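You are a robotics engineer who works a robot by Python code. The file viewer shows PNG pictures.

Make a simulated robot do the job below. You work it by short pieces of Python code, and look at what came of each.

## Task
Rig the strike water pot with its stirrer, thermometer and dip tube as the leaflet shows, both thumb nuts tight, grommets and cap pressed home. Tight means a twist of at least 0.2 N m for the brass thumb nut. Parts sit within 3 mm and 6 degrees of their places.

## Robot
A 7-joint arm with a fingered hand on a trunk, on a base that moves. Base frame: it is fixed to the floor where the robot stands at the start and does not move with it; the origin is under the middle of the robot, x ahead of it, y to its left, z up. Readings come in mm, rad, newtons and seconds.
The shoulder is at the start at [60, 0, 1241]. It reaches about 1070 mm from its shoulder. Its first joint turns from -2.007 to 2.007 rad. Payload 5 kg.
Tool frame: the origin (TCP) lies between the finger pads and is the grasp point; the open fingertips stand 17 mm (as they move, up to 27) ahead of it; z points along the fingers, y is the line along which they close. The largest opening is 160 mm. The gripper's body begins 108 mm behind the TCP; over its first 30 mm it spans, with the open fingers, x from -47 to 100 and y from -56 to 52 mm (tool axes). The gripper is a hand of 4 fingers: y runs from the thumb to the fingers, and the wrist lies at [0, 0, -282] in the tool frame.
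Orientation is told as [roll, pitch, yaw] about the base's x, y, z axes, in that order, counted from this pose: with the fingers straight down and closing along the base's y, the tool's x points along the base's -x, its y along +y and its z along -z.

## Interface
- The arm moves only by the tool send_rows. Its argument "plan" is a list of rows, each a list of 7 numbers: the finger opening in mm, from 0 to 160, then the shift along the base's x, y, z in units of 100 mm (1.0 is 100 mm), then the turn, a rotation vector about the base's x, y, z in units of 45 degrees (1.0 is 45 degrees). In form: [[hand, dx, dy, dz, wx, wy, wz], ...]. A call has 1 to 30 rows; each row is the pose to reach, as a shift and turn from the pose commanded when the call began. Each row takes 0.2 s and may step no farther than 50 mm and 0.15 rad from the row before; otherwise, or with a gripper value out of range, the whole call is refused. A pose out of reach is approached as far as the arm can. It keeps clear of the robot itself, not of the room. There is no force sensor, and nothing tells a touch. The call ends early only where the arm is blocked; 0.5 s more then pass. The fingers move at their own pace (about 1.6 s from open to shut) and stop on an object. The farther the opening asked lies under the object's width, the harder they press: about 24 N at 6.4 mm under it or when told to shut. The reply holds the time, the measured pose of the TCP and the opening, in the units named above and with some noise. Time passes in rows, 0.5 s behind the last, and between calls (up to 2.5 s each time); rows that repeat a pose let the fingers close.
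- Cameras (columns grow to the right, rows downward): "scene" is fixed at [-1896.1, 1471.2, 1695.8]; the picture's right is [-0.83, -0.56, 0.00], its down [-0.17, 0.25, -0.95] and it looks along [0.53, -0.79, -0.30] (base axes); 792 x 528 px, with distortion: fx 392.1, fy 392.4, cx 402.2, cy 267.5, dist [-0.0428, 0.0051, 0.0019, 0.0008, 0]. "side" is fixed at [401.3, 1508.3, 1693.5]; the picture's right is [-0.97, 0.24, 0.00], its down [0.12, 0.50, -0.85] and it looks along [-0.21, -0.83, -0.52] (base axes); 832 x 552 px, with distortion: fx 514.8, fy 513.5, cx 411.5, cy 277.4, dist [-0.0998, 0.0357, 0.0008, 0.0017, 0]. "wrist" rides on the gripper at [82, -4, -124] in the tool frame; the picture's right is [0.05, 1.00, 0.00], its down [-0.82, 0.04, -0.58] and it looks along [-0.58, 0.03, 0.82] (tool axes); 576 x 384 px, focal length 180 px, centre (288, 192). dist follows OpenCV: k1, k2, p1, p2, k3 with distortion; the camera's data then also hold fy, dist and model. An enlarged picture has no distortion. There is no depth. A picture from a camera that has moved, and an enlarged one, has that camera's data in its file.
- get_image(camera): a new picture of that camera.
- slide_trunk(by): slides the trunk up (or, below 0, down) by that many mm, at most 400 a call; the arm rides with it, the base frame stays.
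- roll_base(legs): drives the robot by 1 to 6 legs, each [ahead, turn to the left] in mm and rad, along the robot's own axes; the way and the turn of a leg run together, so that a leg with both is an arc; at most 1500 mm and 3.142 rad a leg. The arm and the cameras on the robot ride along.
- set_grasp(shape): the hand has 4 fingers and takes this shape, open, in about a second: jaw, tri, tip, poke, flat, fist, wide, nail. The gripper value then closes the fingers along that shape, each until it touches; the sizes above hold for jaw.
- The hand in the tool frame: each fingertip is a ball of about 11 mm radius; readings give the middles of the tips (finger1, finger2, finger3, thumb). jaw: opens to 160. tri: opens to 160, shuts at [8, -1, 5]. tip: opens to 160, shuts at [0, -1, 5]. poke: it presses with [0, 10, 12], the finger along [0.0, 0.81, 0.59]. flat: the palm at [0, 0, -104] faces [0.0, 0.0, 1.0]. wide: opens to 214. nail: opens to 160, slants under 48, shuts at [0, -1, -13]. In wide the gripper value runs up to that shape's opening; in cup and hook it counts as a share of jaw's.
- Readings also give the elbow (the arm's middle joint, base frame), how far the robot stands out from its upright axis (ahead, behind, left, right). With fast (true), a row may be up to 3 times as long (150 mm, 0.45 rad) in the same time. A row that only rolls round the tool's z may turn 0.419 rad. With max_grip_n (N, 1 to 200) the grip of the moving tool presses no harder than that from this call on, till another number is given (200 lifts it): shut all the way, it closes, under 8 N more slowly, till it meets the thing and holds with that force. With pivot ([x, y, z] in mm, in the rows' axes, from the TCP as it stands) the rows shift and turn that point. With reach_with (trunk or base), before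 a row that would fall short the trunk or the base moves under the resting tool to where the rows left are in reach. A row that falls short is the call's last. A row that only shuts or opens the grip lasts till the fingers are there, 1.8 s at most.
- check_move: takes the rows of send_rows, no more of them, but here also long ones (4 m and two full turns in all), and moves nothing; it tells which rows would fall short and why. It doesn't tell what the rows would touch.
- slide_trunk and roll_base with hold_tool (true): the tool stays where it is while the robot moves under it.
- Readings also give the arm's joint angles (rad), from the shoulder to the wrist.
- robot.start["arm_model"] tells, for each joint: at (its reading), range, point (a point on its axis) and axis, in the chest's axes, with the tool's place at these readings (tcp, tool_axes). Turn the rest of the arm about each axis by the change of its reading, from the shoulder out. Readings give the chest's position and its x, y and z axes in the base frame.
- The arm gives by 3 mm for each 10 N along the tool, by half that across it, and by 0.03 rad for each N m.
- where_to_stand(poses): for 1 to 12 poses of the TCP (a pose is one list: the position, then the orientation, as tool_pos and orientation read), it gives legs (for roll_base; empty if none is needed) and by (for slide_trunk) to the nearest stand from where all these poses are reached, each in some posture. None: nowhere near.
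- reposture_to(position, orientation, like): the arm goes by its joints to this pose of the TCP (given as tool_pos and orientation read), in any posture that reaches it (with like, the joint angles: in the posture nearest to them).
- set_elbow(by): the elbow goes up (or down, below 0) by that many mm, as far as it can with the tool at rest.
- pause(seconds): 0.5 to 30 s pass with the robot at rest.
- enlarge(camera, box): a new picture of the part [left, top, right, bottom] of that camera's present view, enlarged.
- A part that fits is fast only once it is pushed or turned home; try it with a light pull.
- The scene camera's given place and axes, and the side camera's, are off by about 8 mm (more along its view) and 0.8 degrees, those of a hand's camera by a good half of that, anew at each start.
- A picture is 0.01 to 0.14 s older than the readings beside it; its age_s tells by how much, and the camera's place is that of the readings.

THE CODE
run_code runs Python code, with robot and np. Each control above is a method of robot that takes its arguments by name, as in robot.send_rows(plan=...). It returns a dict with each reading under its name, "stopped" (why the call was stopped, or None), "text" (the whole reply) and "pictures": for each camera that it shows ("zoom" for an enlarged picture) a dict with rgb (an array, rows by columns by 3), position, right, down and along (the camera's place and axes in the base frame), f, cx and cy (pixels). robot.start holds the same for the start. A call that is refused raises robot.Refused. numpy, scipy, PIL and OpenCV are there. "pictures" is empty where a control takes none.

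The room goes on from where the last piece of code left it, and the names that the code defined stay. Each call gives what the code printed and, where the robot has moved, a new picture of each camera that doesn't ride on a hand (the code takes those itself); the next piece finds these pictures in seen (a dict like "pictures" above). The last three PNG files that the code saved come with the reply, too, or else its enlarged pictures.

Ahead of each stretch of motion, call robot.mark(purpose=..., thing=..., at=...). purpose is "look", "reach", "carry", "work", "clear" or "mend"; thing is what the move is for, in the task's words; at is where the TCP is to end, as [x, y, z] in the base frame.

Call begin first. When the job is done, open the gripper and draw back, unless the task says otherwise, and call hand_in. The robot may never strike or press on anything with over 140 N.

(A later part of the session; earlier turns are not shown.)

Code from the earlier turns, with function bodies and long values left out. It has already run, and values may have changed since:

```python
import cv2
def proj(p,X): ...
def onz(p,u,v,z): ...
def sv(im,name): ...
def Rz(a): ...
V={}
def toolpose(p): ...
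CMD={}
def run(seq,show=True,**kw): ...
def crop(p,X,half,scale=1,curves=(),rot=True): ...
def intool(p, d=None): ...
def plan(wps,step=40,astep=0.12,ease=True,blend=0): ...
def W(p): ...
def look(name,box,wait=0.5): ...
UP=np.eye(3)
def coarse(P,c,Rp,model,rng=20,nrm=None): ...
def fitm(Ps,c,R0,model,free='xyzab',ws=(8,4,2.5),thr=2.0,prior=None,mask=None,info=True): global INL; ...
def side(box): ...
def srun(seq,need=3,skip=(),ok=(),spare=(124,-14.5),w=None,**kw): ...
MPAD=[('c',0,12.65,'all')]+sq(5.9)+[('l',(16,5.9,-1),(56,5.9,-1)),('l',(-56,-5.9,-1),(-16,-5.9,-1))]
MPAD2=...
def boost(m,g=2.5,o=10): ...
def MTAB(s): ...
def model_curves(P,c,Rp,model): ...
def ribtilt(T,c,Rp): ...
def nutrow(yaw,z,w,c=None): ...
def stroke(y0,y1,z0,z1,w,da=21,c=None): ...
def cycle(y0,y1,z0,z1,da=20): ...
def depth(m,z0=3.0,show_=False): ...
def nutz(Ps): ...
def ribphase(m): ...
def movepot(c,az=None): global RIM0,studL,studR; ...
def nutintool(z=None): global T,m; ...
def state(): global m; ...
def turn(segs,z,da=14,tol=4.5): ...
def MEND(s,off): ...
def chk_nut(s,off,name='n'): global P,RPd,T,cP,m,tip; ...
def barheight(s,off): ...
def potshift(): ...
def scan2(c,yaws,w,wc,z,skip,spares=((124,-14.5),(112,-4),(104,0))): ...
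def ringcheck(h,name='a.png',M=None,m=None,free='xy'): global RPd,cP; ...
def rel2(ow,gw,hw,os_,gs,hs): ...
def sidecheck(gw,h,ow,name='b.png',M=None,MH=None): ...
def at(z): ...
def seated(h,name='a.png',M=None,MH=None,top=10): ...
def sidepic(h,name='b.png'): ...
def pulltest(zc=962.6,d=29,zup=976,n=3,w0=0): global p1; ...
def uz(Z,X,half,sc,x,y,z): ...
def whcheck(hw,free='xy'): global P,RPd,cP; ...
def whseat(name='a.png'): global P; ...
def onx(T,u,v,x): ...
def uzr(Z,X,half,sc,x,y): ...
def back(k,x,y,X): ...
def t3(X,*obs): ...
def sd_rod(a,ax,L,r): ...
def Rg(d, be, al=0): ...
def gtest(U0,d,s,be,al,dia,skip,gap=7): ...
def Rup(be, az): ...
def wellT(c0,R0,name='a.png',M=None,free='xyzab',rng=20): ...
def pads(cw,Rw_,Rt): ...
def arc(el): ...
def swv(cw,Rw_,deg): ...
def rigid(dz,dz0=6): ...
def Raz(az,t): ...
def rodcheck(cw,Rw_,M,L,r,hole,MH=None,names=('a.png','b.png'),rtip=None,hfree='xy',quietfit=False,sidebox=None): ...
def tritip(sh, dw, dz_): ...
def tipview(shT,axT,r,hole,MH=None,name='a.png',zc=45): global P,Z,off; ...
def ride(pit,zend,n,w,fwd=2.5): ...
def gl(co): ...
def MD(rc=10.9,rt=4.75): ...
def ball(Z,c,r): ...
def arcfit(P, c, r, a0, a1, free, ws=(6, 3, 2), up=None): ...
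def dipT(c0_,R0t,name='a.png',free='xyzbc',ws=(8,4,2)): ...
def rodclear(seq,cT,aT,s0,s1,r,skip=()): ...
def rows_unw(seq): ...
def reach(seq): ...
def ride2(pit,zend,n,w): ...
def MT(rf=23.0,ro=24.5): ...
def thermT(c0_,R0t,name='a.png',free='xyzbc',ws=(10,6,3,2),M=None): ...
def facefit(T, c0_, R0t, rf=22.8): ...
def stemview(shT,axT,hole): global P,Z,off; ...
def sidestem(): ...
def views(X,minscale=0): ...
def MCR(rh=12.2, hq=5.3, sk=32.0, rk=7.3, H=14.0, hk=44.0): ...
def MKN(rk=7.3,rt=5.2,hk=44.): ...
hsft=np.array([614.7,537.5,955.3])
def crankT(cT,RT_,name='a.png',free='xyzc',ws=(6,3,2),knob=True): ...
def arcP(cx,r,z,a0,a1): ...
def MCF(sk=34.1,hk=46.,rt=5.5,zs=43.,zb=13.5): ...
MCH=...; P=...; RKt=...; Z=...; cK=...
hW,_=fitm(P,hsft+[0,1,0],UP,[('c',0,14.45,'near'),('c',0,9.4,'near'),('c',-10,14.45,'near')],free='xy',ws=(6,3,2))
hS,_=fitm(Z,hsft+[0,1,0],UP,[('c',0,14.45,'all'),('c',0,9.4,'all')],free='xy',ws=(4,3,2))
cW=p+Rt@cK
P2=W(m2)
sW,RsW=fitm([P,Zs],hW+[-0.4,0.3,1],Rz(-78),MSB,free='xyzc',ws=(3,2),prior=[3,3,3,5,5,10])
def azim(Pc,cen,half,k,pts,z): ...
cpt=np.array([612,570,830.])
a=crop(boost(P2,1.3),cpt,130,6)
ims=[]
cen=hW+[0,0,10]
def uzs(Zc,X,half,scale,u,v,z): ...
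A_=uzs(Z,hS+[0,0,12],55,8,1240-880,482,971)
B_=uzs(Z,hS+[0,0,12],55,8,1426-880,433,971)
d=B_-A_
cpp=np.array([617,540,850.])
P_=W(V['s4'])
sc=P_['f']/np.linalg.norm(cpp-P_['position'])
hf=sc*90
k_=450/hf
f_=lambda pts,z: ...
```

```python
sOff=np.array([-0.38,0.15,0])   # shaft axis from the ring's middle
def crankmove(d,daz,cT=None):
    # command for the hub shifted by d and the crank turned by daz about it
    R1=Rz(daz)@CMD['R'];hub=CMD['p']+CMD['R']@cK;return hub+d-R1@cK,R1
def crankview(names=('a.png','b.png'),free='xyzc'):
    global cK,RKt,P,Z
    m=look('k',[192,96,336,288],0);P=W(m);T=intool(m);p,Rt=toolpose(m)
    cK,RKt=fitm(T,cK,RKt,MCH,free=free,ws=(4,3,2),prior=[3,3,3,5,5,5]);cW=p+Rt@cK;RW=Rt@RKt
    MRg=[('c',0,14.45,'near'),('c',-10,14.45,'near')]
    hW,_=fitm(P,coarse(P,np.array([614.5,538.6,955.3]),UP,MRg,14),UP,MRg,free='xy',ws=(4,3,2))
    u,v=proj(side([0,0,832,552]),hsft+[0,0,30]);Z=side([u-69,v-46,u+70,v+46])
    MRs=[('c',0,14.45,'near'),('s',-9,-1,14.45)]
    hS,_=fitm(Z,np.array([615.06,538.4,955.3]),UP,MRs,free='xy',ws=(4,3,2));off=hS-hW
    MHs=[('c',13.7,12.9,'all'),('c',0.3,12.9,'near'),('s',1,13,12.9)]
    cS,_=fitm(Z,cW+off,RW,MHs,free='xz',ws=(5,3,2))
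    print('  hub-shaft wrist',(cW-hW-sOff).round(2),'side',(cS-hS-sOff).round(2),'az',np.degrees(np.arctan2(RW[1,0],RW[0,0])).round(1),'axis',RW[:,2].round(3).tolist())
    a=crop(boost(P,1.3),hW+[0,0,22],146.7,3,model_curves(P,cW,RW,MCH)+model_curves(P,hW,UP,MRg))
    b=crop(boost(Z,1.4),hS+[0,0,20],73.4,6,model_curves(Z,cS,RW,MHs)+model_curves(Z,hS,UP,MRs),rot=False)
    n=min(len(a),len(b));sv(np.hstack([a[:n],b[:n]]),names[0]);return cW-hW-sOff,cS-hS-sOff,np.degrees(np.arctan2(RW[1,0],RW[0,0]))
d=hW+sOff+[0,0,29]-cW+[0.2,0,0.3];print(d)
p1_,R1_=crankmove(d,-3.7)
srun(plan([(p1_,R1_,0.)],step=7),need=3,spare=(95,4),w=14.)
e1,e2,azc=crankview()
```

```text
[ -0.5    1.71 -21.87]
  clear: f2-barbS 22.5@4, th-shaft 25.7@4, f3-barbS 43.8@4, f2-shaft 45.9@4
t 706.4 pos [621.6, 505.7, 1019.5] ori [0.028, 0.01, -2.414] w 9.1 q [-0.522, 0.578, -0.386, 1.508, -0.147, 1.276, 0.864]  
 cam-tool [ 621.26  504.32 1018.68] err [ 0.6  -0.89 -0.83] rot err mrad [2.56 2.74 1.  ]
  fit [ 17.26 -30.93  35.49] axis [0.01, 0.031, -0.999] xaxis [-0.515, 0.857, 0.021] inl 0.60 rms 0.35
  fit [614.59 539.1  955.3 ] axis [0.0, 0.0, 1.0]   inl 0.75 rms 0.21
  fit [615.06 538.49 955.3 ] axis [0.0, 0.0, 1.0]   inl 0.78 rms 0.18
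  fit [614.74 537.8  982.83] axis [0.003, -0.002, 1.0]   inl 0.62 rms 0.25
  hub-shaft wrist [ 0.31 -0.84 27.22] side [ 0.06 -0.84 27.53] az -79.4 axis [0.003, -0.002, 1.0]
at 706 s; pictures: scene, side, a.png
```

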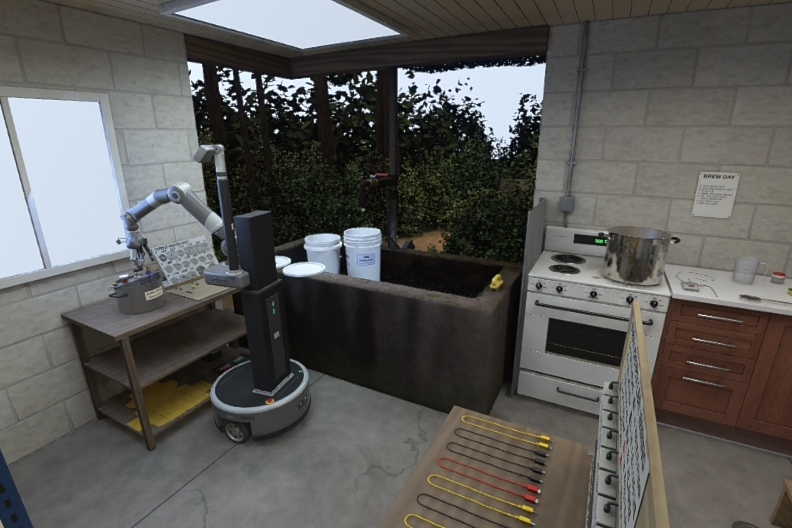

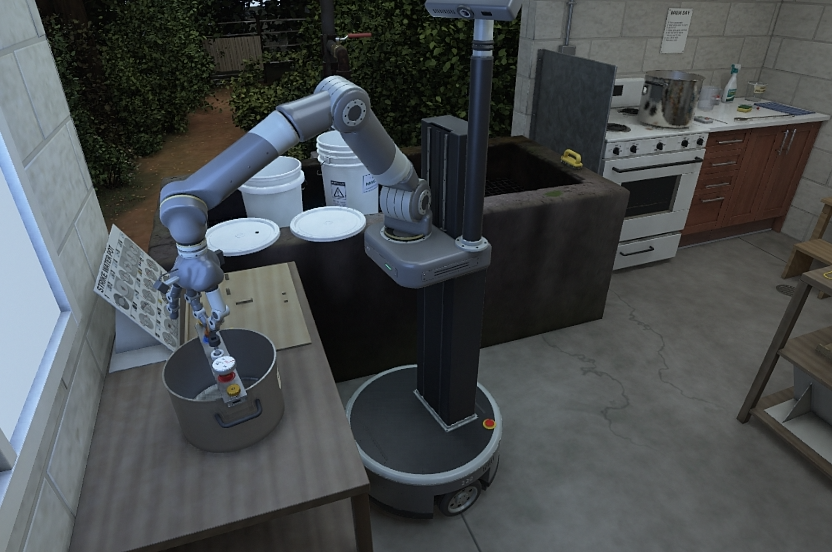

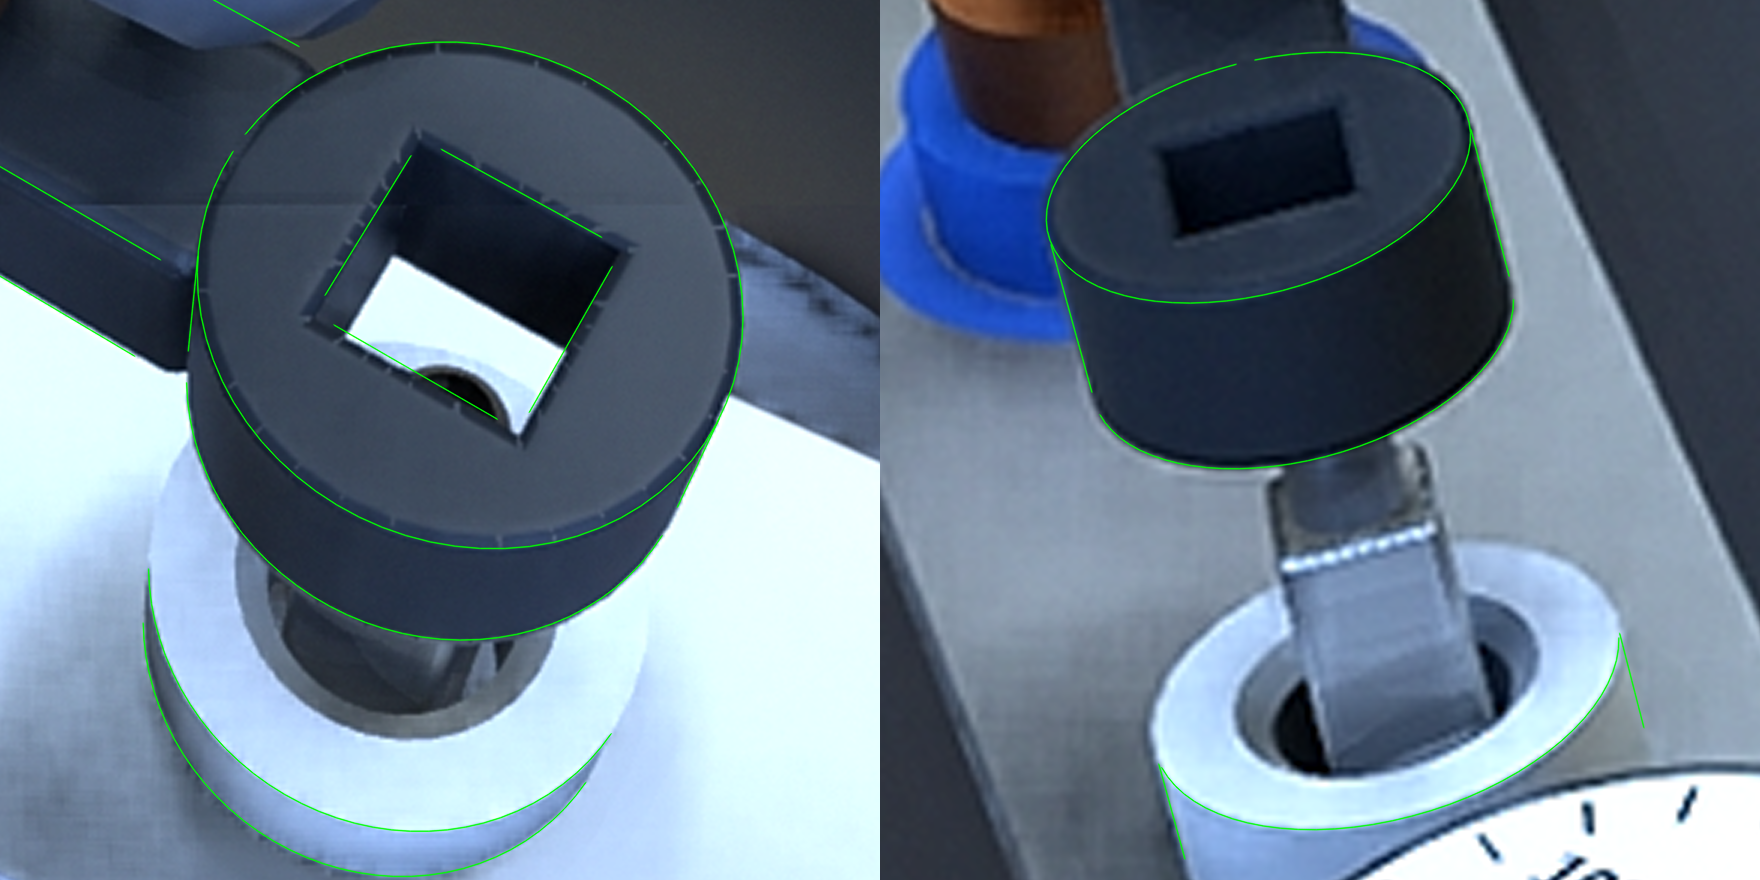

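```python
pS,R1_=crankmove(np.array([-0.2,0.9,0]),-0.3)
run([(pS-[0,0,d],R1_,0.) for d in (1,3.5,6.5,8.8,9.8)])
e1,e2,azc=crankview()
```

```text
t 707.7 pos [620.1, 504.7, 1009.1] ori [0.027, 0.009, -2.421] w 9.1 q [-0.525, 0.588, -0.386, 1.518, -0.134, 1.25, 0.881]  
 cam-tool [ 619.19  506.95 1009.13] err [-1.09  0.87 -0.57] rot err mrad [ 1.28  2.38 -0.77]
  fit [ 17.32 -30.9   35.39] axis [0.01, 0.031, -0.999] xaxis [-0.516, 0.856, 0.021] inl 0.60 rms 0.37
  fit [613.66 540.6  955.3 ] axis [0.0, 0.0, 1.0]   inl 0.72 rms 0.21
  fit [615.05 538.49 955.3 ] axis [0.0, 0.0, 1.0]   inl 0.80 rms 0.20
  fit [614.14 538.95 973.21] axis [0.002, -0.001, 1.0]   inl 0.68 rms 0.32
  hub-shaft wrist [-0.51  0.3  17.73] side [-0.53  0.3  17.91] az -79.8 axis [0.002, -0.001, 1.0]
at 708 s; pictures: scene, side, a.png
```

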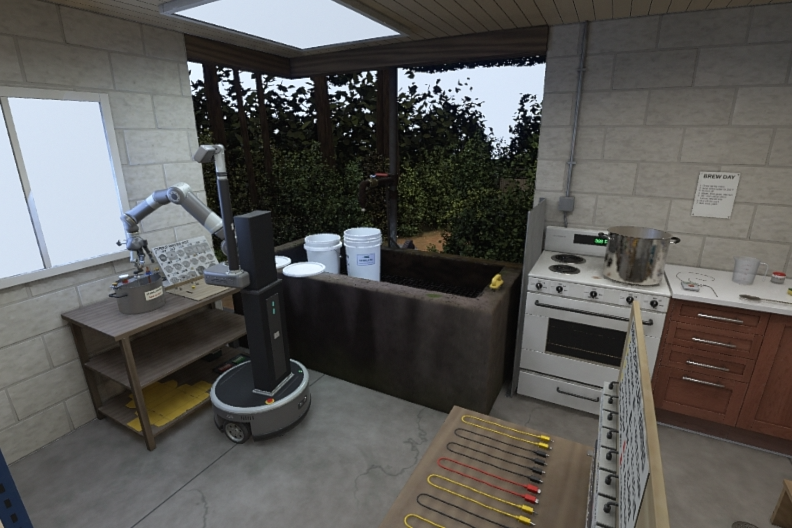

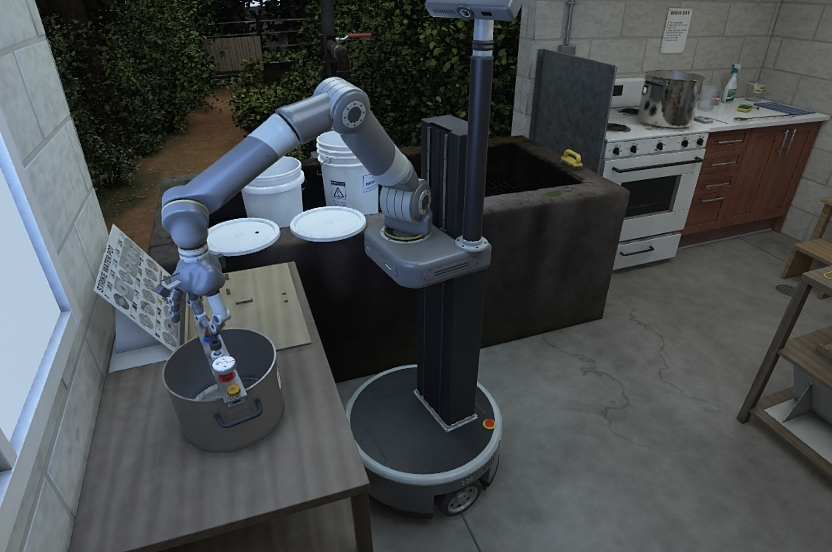

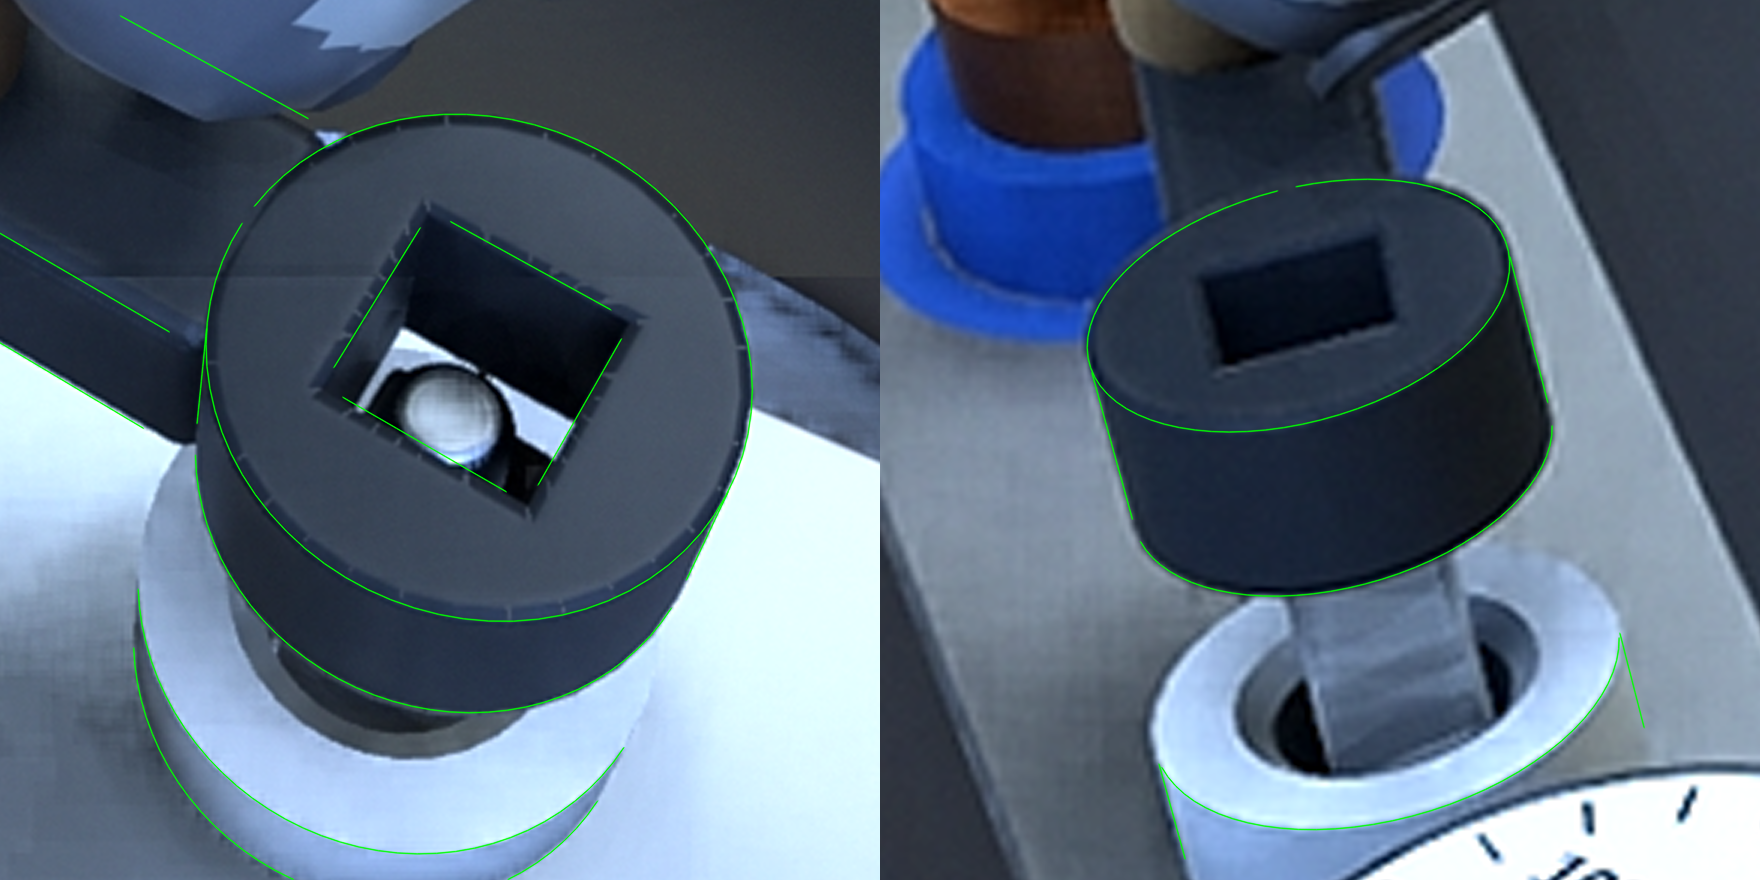

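```python
pS=CMD['p']+[0.5,-0.3,0];R1_=CMD['R']
run([(pS-[0,0,d],R1_,0.) for d in (0.3,1.2,2.2,3.4,4.7,6)])
e1,e2,azc=crankview(free='xyzabc')
```

```text
t 709.3 pos [621.7, 505.2, 1005.9] ori [0.027, 0.009, -2.423] w 9.3 q [-0.522, 0.595, -0.382, 1.522, -0.127, 1.239, 0.883]  
 cam-tool [ 620.73  506.61 1003.58] err [-0.05  0.83 -0.12] rot err mrad [ 2.69  2.91 -2.31]
  fit [ 17.43 -30.85  35.34] axis [0.006, 0.033, -0.999] xaxis [-0.519, 0.854, 0.025] inl 0.57 rms 0.35
  fit [614.46 540.36 955.3 ] axis [0.0, 0.0, 1.0]   inl 0.69 rms 0.21
  fit [615.04 538.5  955.3 ] axis [0.0, 0.0, 1.0]   inl 0.81 rms 0.18
  fit [614.89 538.95 967.41] axis [0.001, -0.007, 1.0]   inl 0.71 rms 0.28
  hub-shaft wrist [ 0.38  0.3  12.29] side [ 0.23  0.3  12.11] az -80.2 axis [0.001, -0.007, 1.0]
at 709 s; pictures: scene, side, a.png
```

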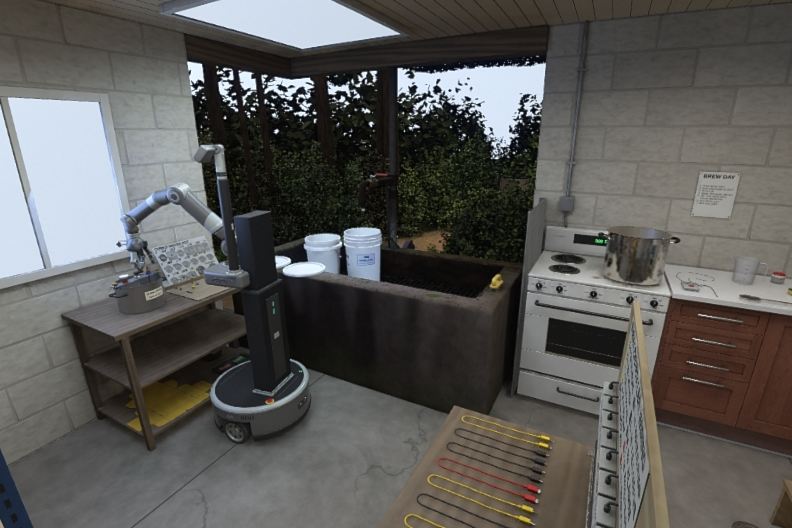

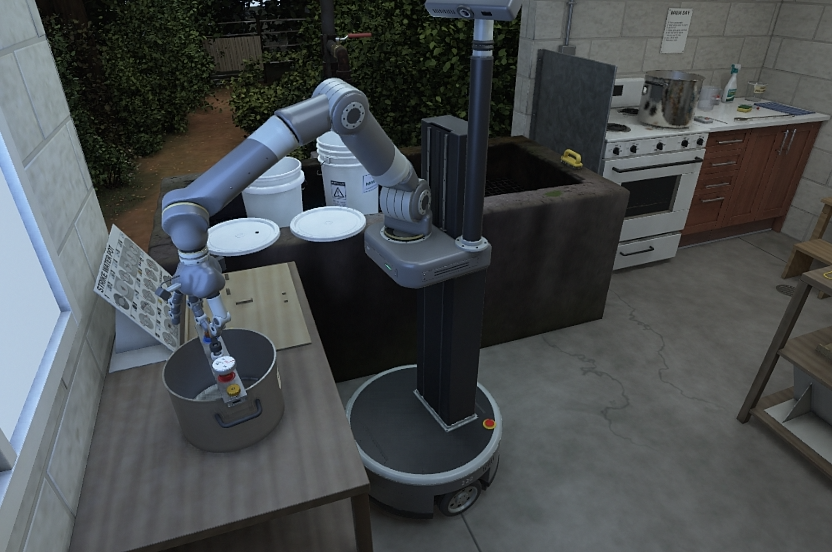

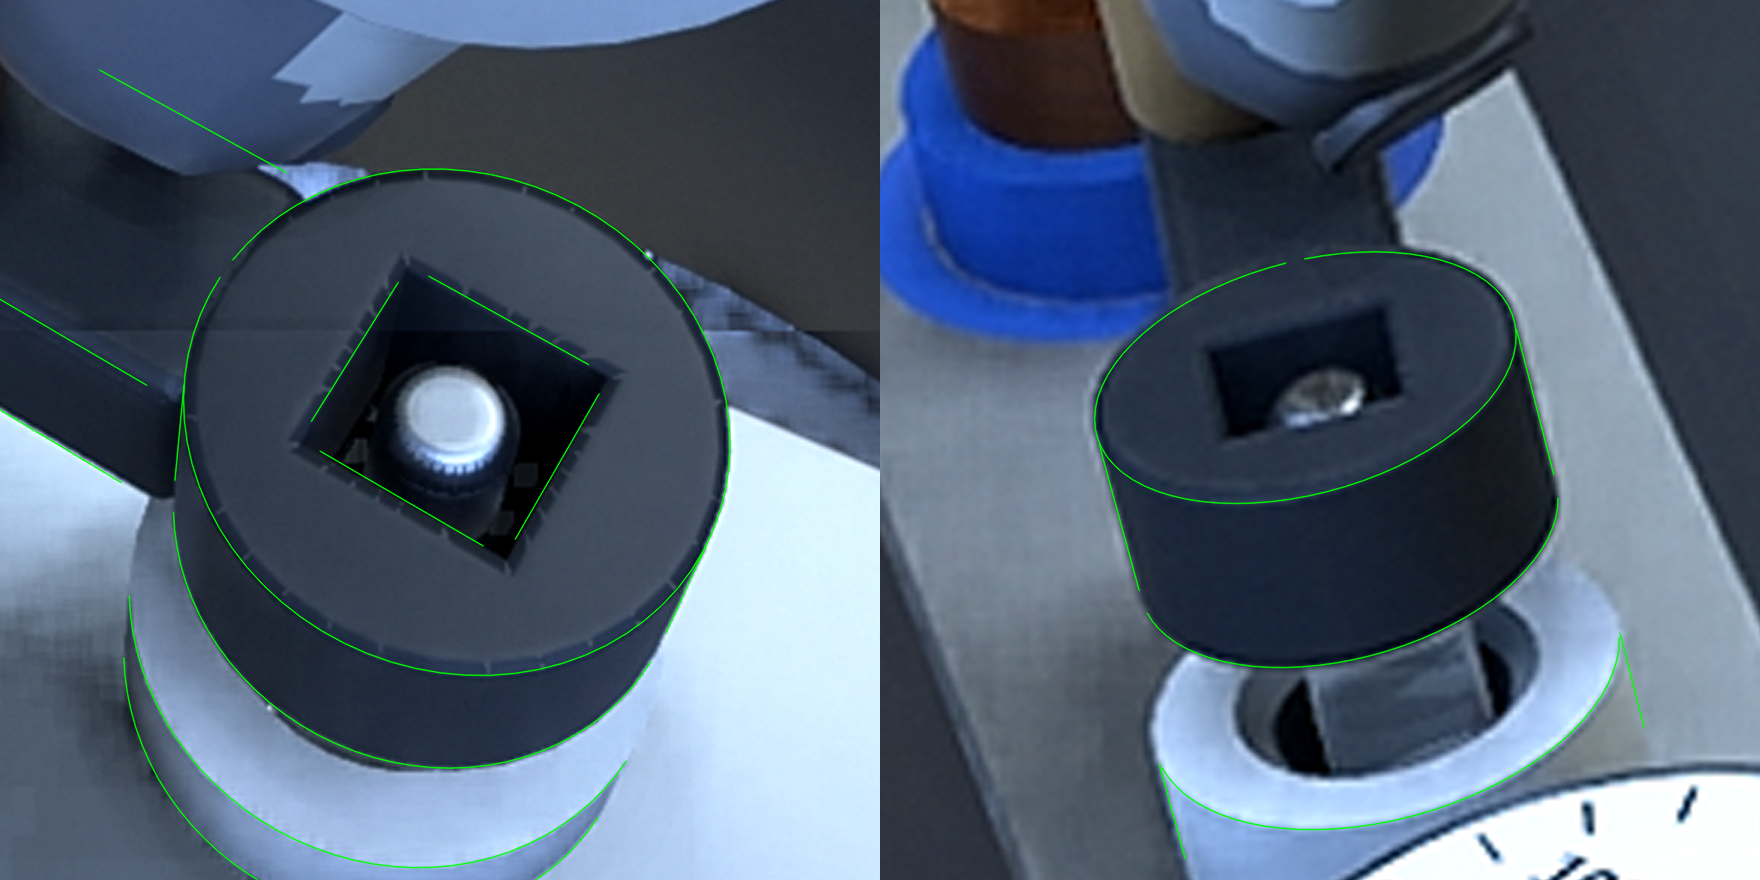

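```python
seq=[]
for dz_,da in ((2,0),(5,0),(8,0),(10,0.5),(10.6,2.5),(10.6,5.5),(10.6,8.5),(10.6,11.5),(10.6,13.5)):
    p_,R_=crankmove(np.array([-0.2,-0.2,-dz_]),da);seq.append((p_,R_,0.))
robot.mark(purpose='work',thing='crank',at=seq[-1][0].round(1).tolist())
srun(seq,need=3,spare=(95,4),w=14.)
e1,e2,azc=crankview()
m2=look('pd',[192,32,384,224],0);P2=W(m2);cpt=np.array([605,565,830.]);sv(crop(boost(P2,1.3),cpt,190,4),'b.png')
```

```text
clear: th-shaft 5.0@4, f2-barbS 7.0@3, f2-dipS 19.0@4, f3-nutSR 19.9@4
t 711.5 pos [627.7, 507.7, 993.9] ori [0.029, 0.008, -2.184] w 9.3 q [-0.475, 0.613, -0.321, 1.508, -0.147, 1.211, 0.674]  
 cam-tool [626.73 509.29 993.48] err [-1.63  1.31  0.37] rot err mrad [-1.31  2.67 -0.11]
  fit [ 17.56 -30.77  35.44] axis [0.006, 0.033, -0.999] xaxis [-0.523, 0.852, 0.025] inl 0.57 rms 0.29
  fit [611.79 539.05 955.3 ] axis [0.0, 0.0, 1.0]   inl 0.22 rms 0.35
  fit [615.09 536.16 955.3 ] axis [0.0, 0.0, 1.0]   inl 0.48 rms 0.30
  fit [614.2  538.1  955.34] axis [0.002, -0.003, 1.0]   inl 0.59 rms 0.39
  hub-shaft wrist [1.35 1.79 1.97] side [-0.51  1.79  0.04] az -66.8 axis [0.002, -0.003, 1.0]
at 711 s; pictures: scene, side, a.png, b.png
```

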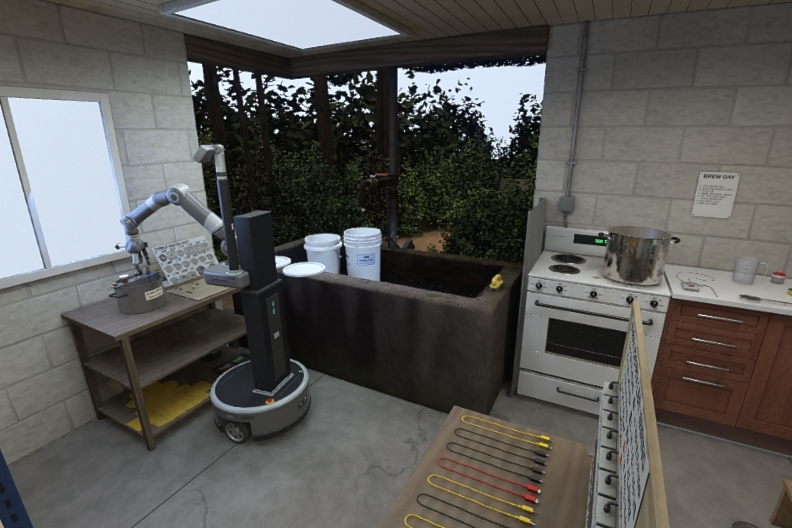

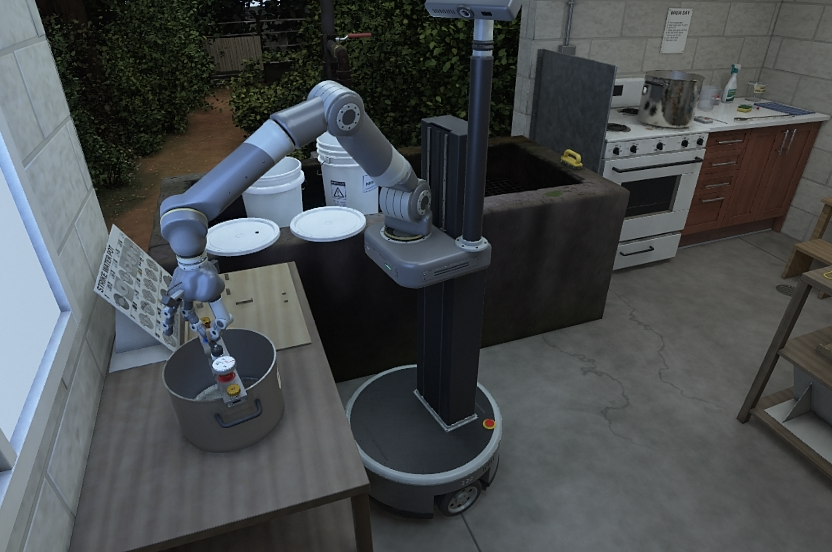

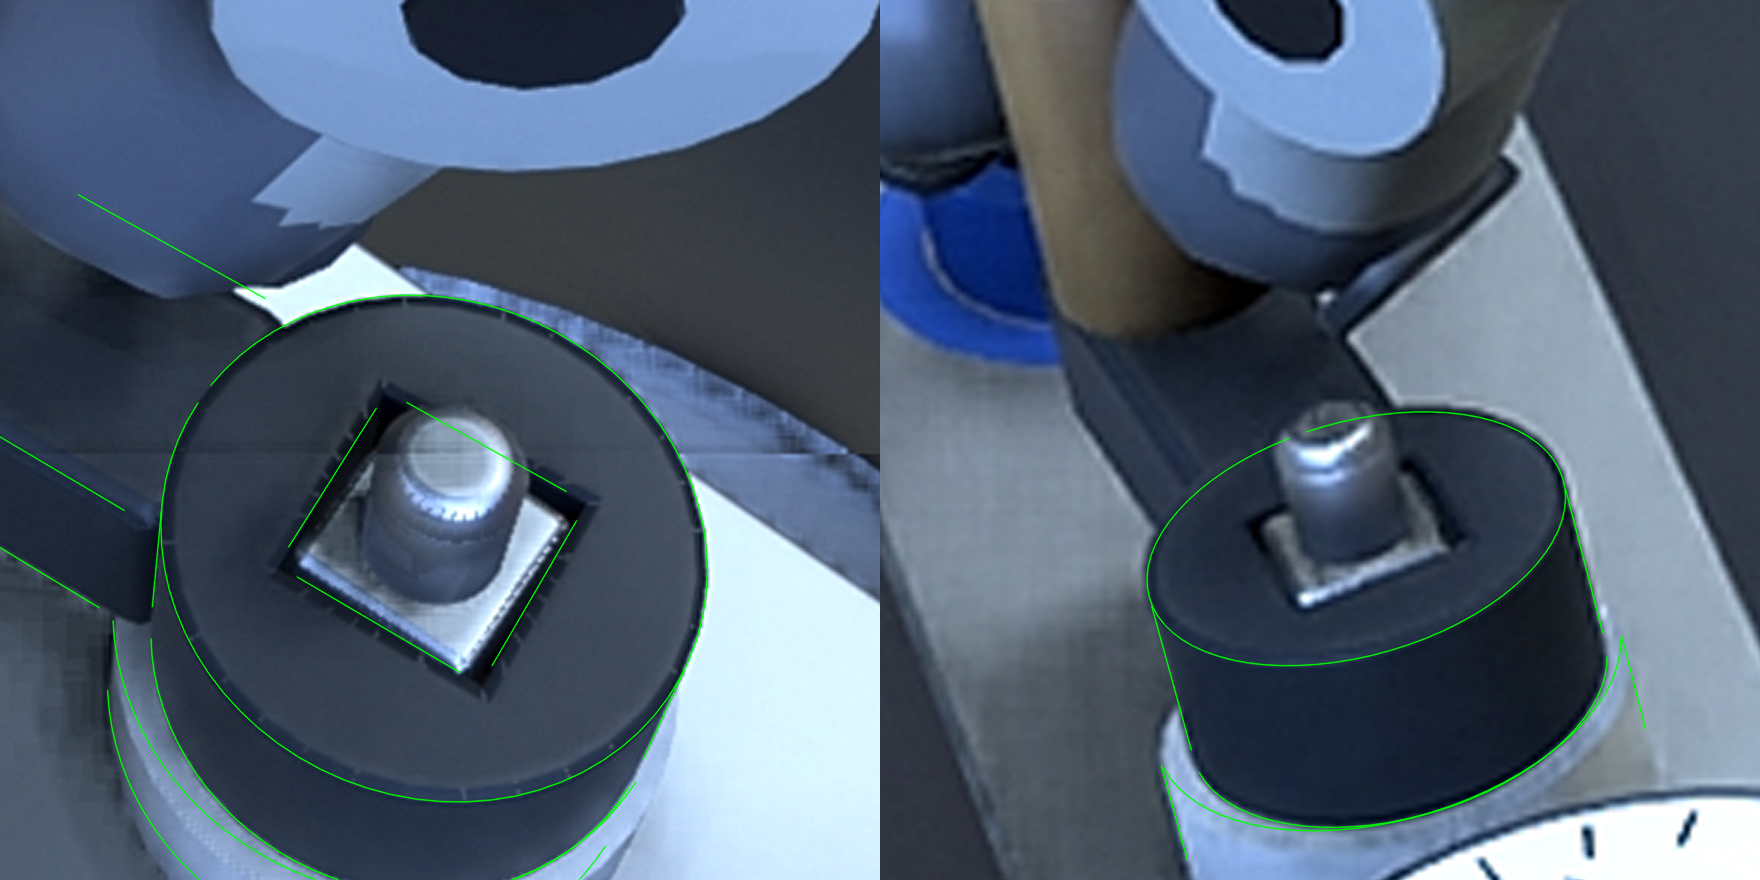

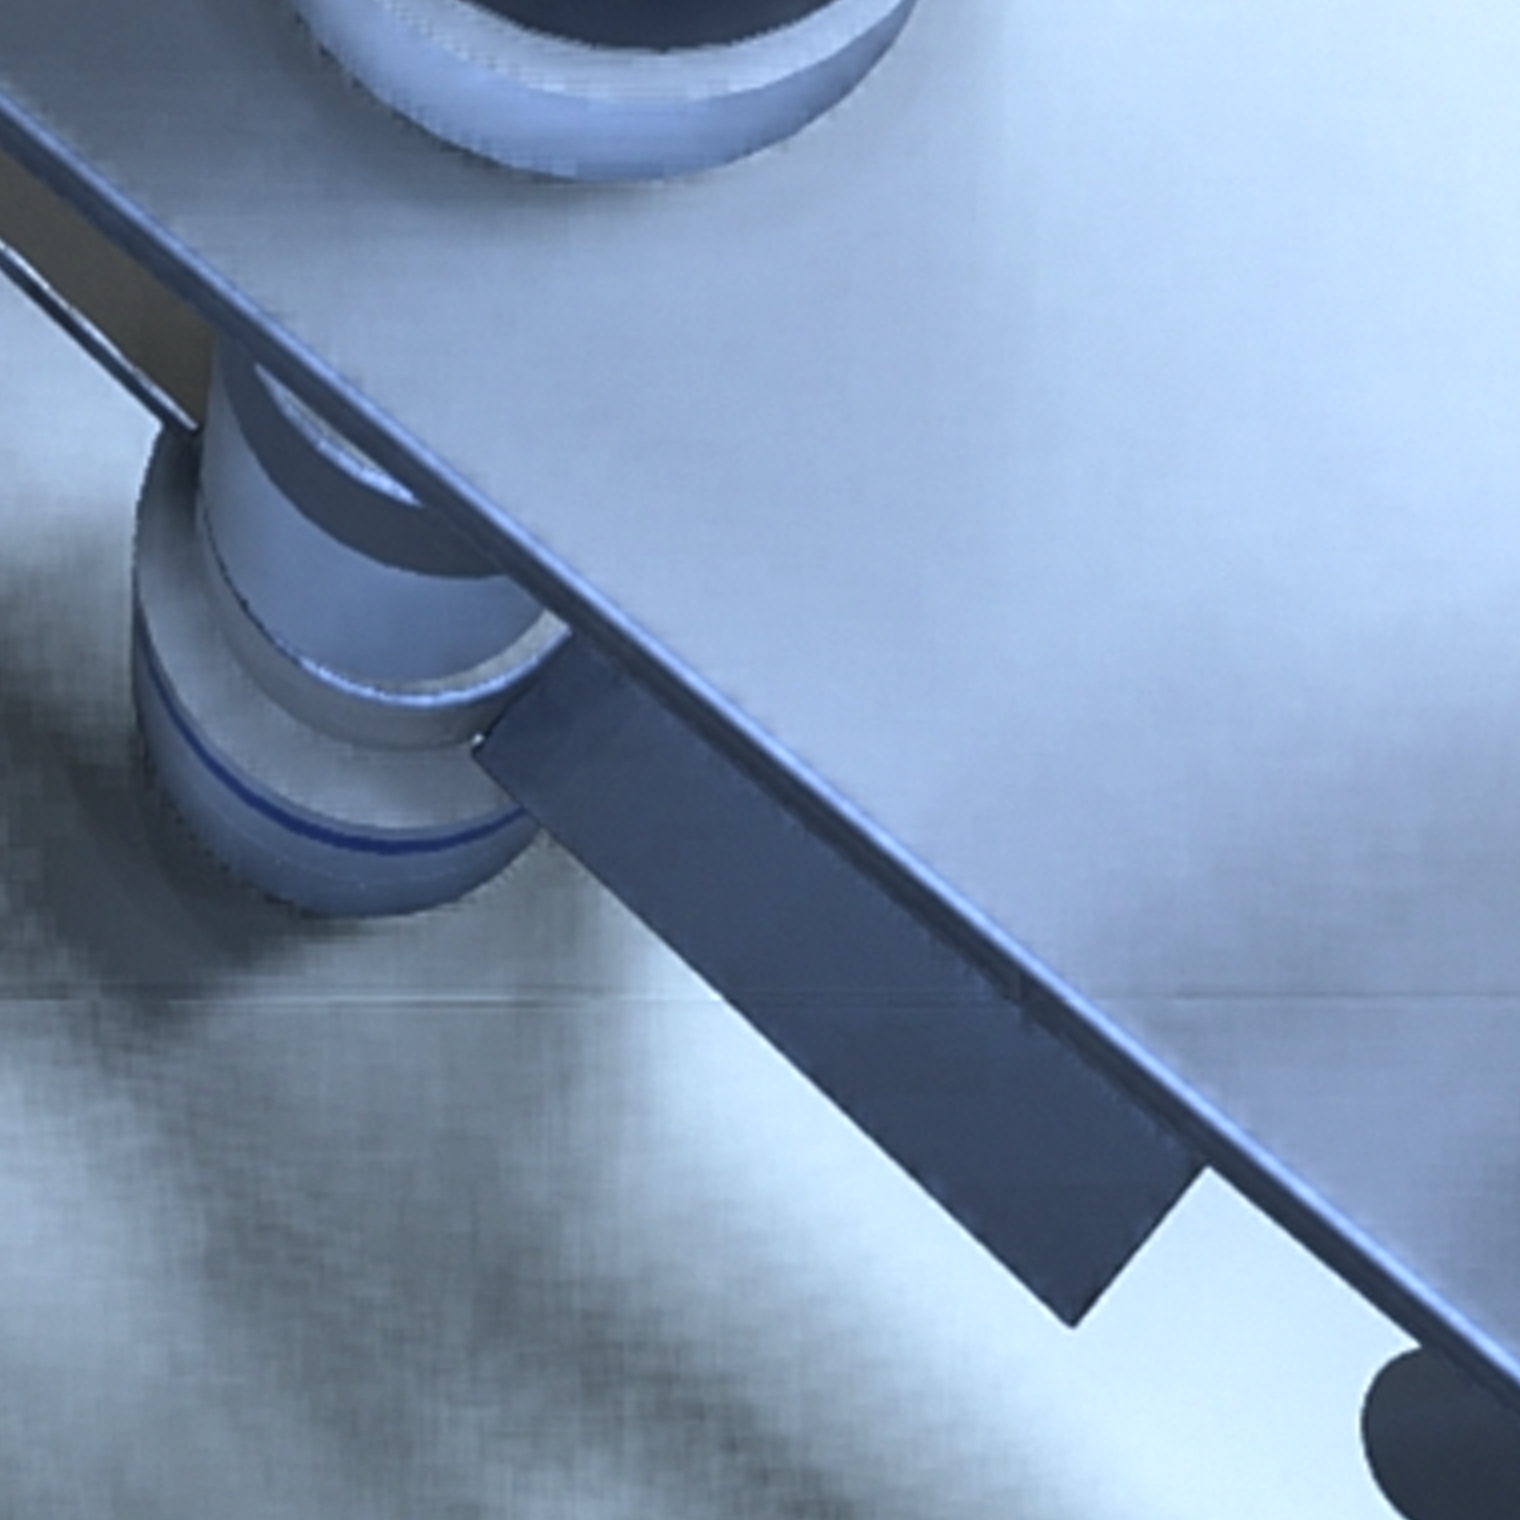

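```python
print('lower',azim(P2,cpt,190,4,[(472,758),(1073,1329)],820),'bar',azim(P2,cpt,190,4,[(0,97),(1520,1377)],945),'other blade',azim(P2,cpt,190,4,[(0,262),(180,432)],820))
p,Rt=toolpose(V['k']);cW=p+Rt@cK;cs=cW+[0,0,14]
sv(crop(boost(P,1.2),cs,62.5,12),'a.png')
```

```text
lower 104.0 bar 106.6 other blade 103.9
at 711 s; pictures: a.png
```

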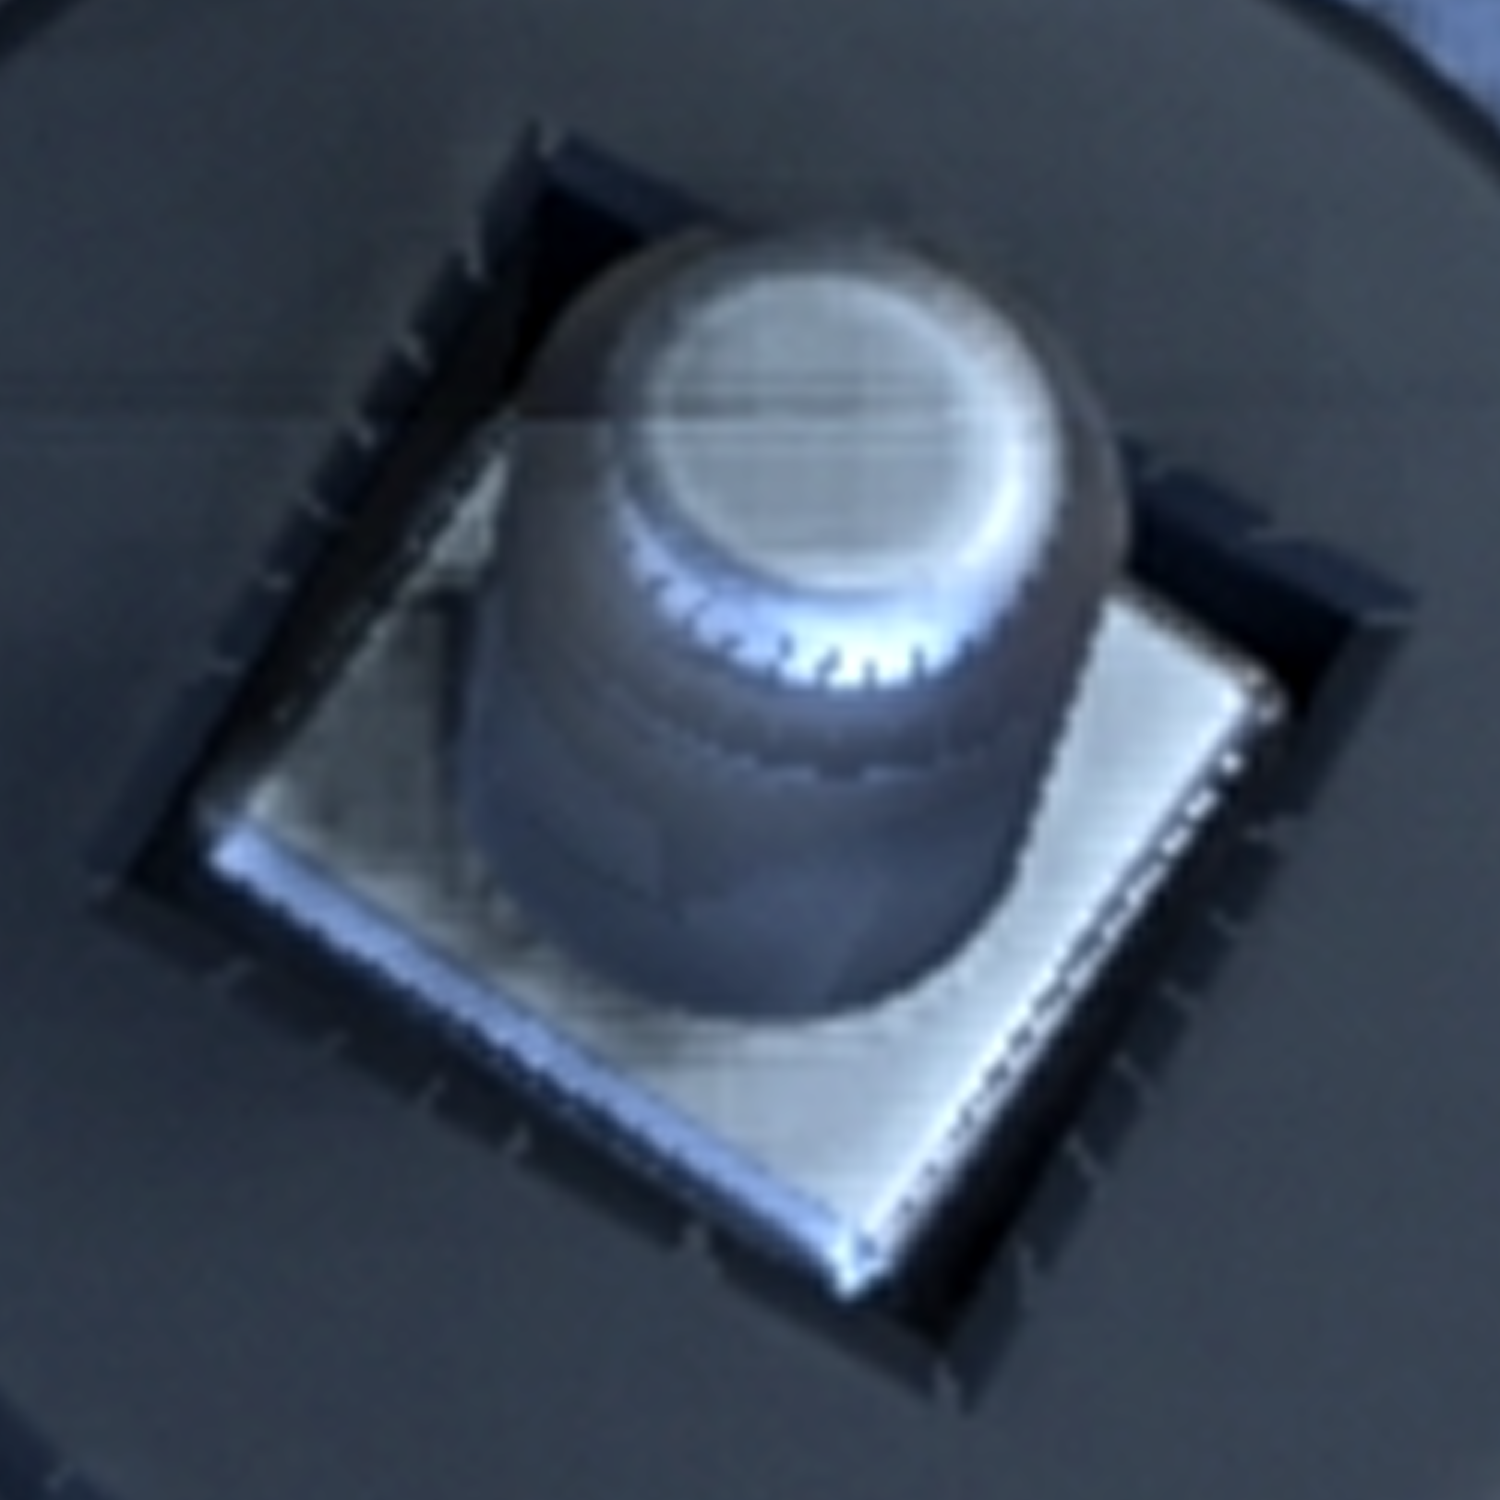

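```python
z_=cs[2]
print('shaft',azim(P,cs,62.5,12,[(222,845),(845,1272)],z_),azim(P,cs,62.5,12,[(872,1270),(1268,712)],z_),azim(P,cs,62.5,12,[(245,810),(500,455)],z_))
print('hole',azim(P,cs,62.5,12,[(82,898),(958,1412)],z_),azim(P,cs,62.5,12,[(958,1412),(1432,606)],z_),azim(P,cs,62.5,12,[(82,898),(540,115)],z_),azim(P,cs,62.5,12,[(540,115),(1432,606)],z_))
```

```text
shaft 108.8 -161.2 -160.1
hole 113.4 -157.1 -155.0 113.6
at 711 s; pictures: none, as the robot has not moved
```

```python
seq=[]
for dz_,da in ((0.3,-2.5),(0.8,-5.3)):
    p_,R_=crankmove(np.array([0.2,-0.2,-dz_]),da);seq.append((p_,R_,0.))
srun(seq+[seq[-1]],need=3,spare=(95,4),w=14.,show=False)
robot.mark(purpose='clear',thing='crank',at=(CMD['p']+[0,0,45]).round(1).tolist())
pR=CMD['p'].copy();R_=CMD['R']
seq=[(pR,R_,25.)]+[(pR+[0,0,h_],R_,25.) for h_ in (3,10,22,36,46)]
srun(seq,need=2)
m=look('k',[192,96,336,288],0);P=W(m)
cW,RW=fitm(P,coarse(P,np.array([614.3,538.7,955.3]),Rz(-72),MCH,14),Rz(-72),MCH,free='xyc',ws=(4,3,2),prior=[3,3,3,5,5,5]);print(np.degrees(np.arctan2(RW[1,0],RW[0,0])))
sv(crop(boost(P,1.3),cW+RW[:,0]*12+[0,0,15],200,3,model_curves(P,cW,RW,MCH)),'a.png')
u,v=proj(side([0,0,832,552]),hsft+[0,0,30]);Z=side([u-69,v-46,u+70,v+46]);MHs=[('c',13.7,12.9,'all'),('c',0.3,12.9,'near'),('s',1,13,12.9)]
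cS,RS=fitm(Z,np.array([614.7,538.6,955.5]),UP,MHs,free='xzab',ws=(4,3,2))
sv(crop(boost(Z,1.4),cS+[0,-10,15],90,6,model_curves(Z,cS,RS,MHs)+model_curves(Z,np.array([615.05,538.49,955.3]),UP,[('c',0,14.45,'near')]),rot=False),'b.png')
```

```text
clear: th-shaft 4.9@1, f2-barbS 11.9@1, f2-dipS 19.8@1, th-gwhS 21.1@1
  clear: th-shaft 2.5@0, f2-barbS 10.7@0, f2-dipS 17.9@0, th-gwhS 20.4@0
t 714.8 pos [624.2, 506.1, 1039.6] ori [0.029, 0.01, -2.274] w 23.5 q [-0.496, 0.562, -0.354, 1.471, -0.192, 1.326, 0.726]  
 cam-tool [ 624.42  506.03 1038.23] err [-1.15 -0.6  -0.07] rot err mrad [-1.46  1.27  3.04]
  fit [613.17 539.22 955.3 ] axis [0.0, 0.0, 1.0] xaxis [0.337, -0.941, 0.0] inl 0.26 rms 0.41
-70.30179053343451
  fit [614.42 538.6  956.11] axis [-0.021, 0.041, 0.999]   inl 0.36 rms 0.27
at 715 s; pictures: scene, side, a.png, b.png
```

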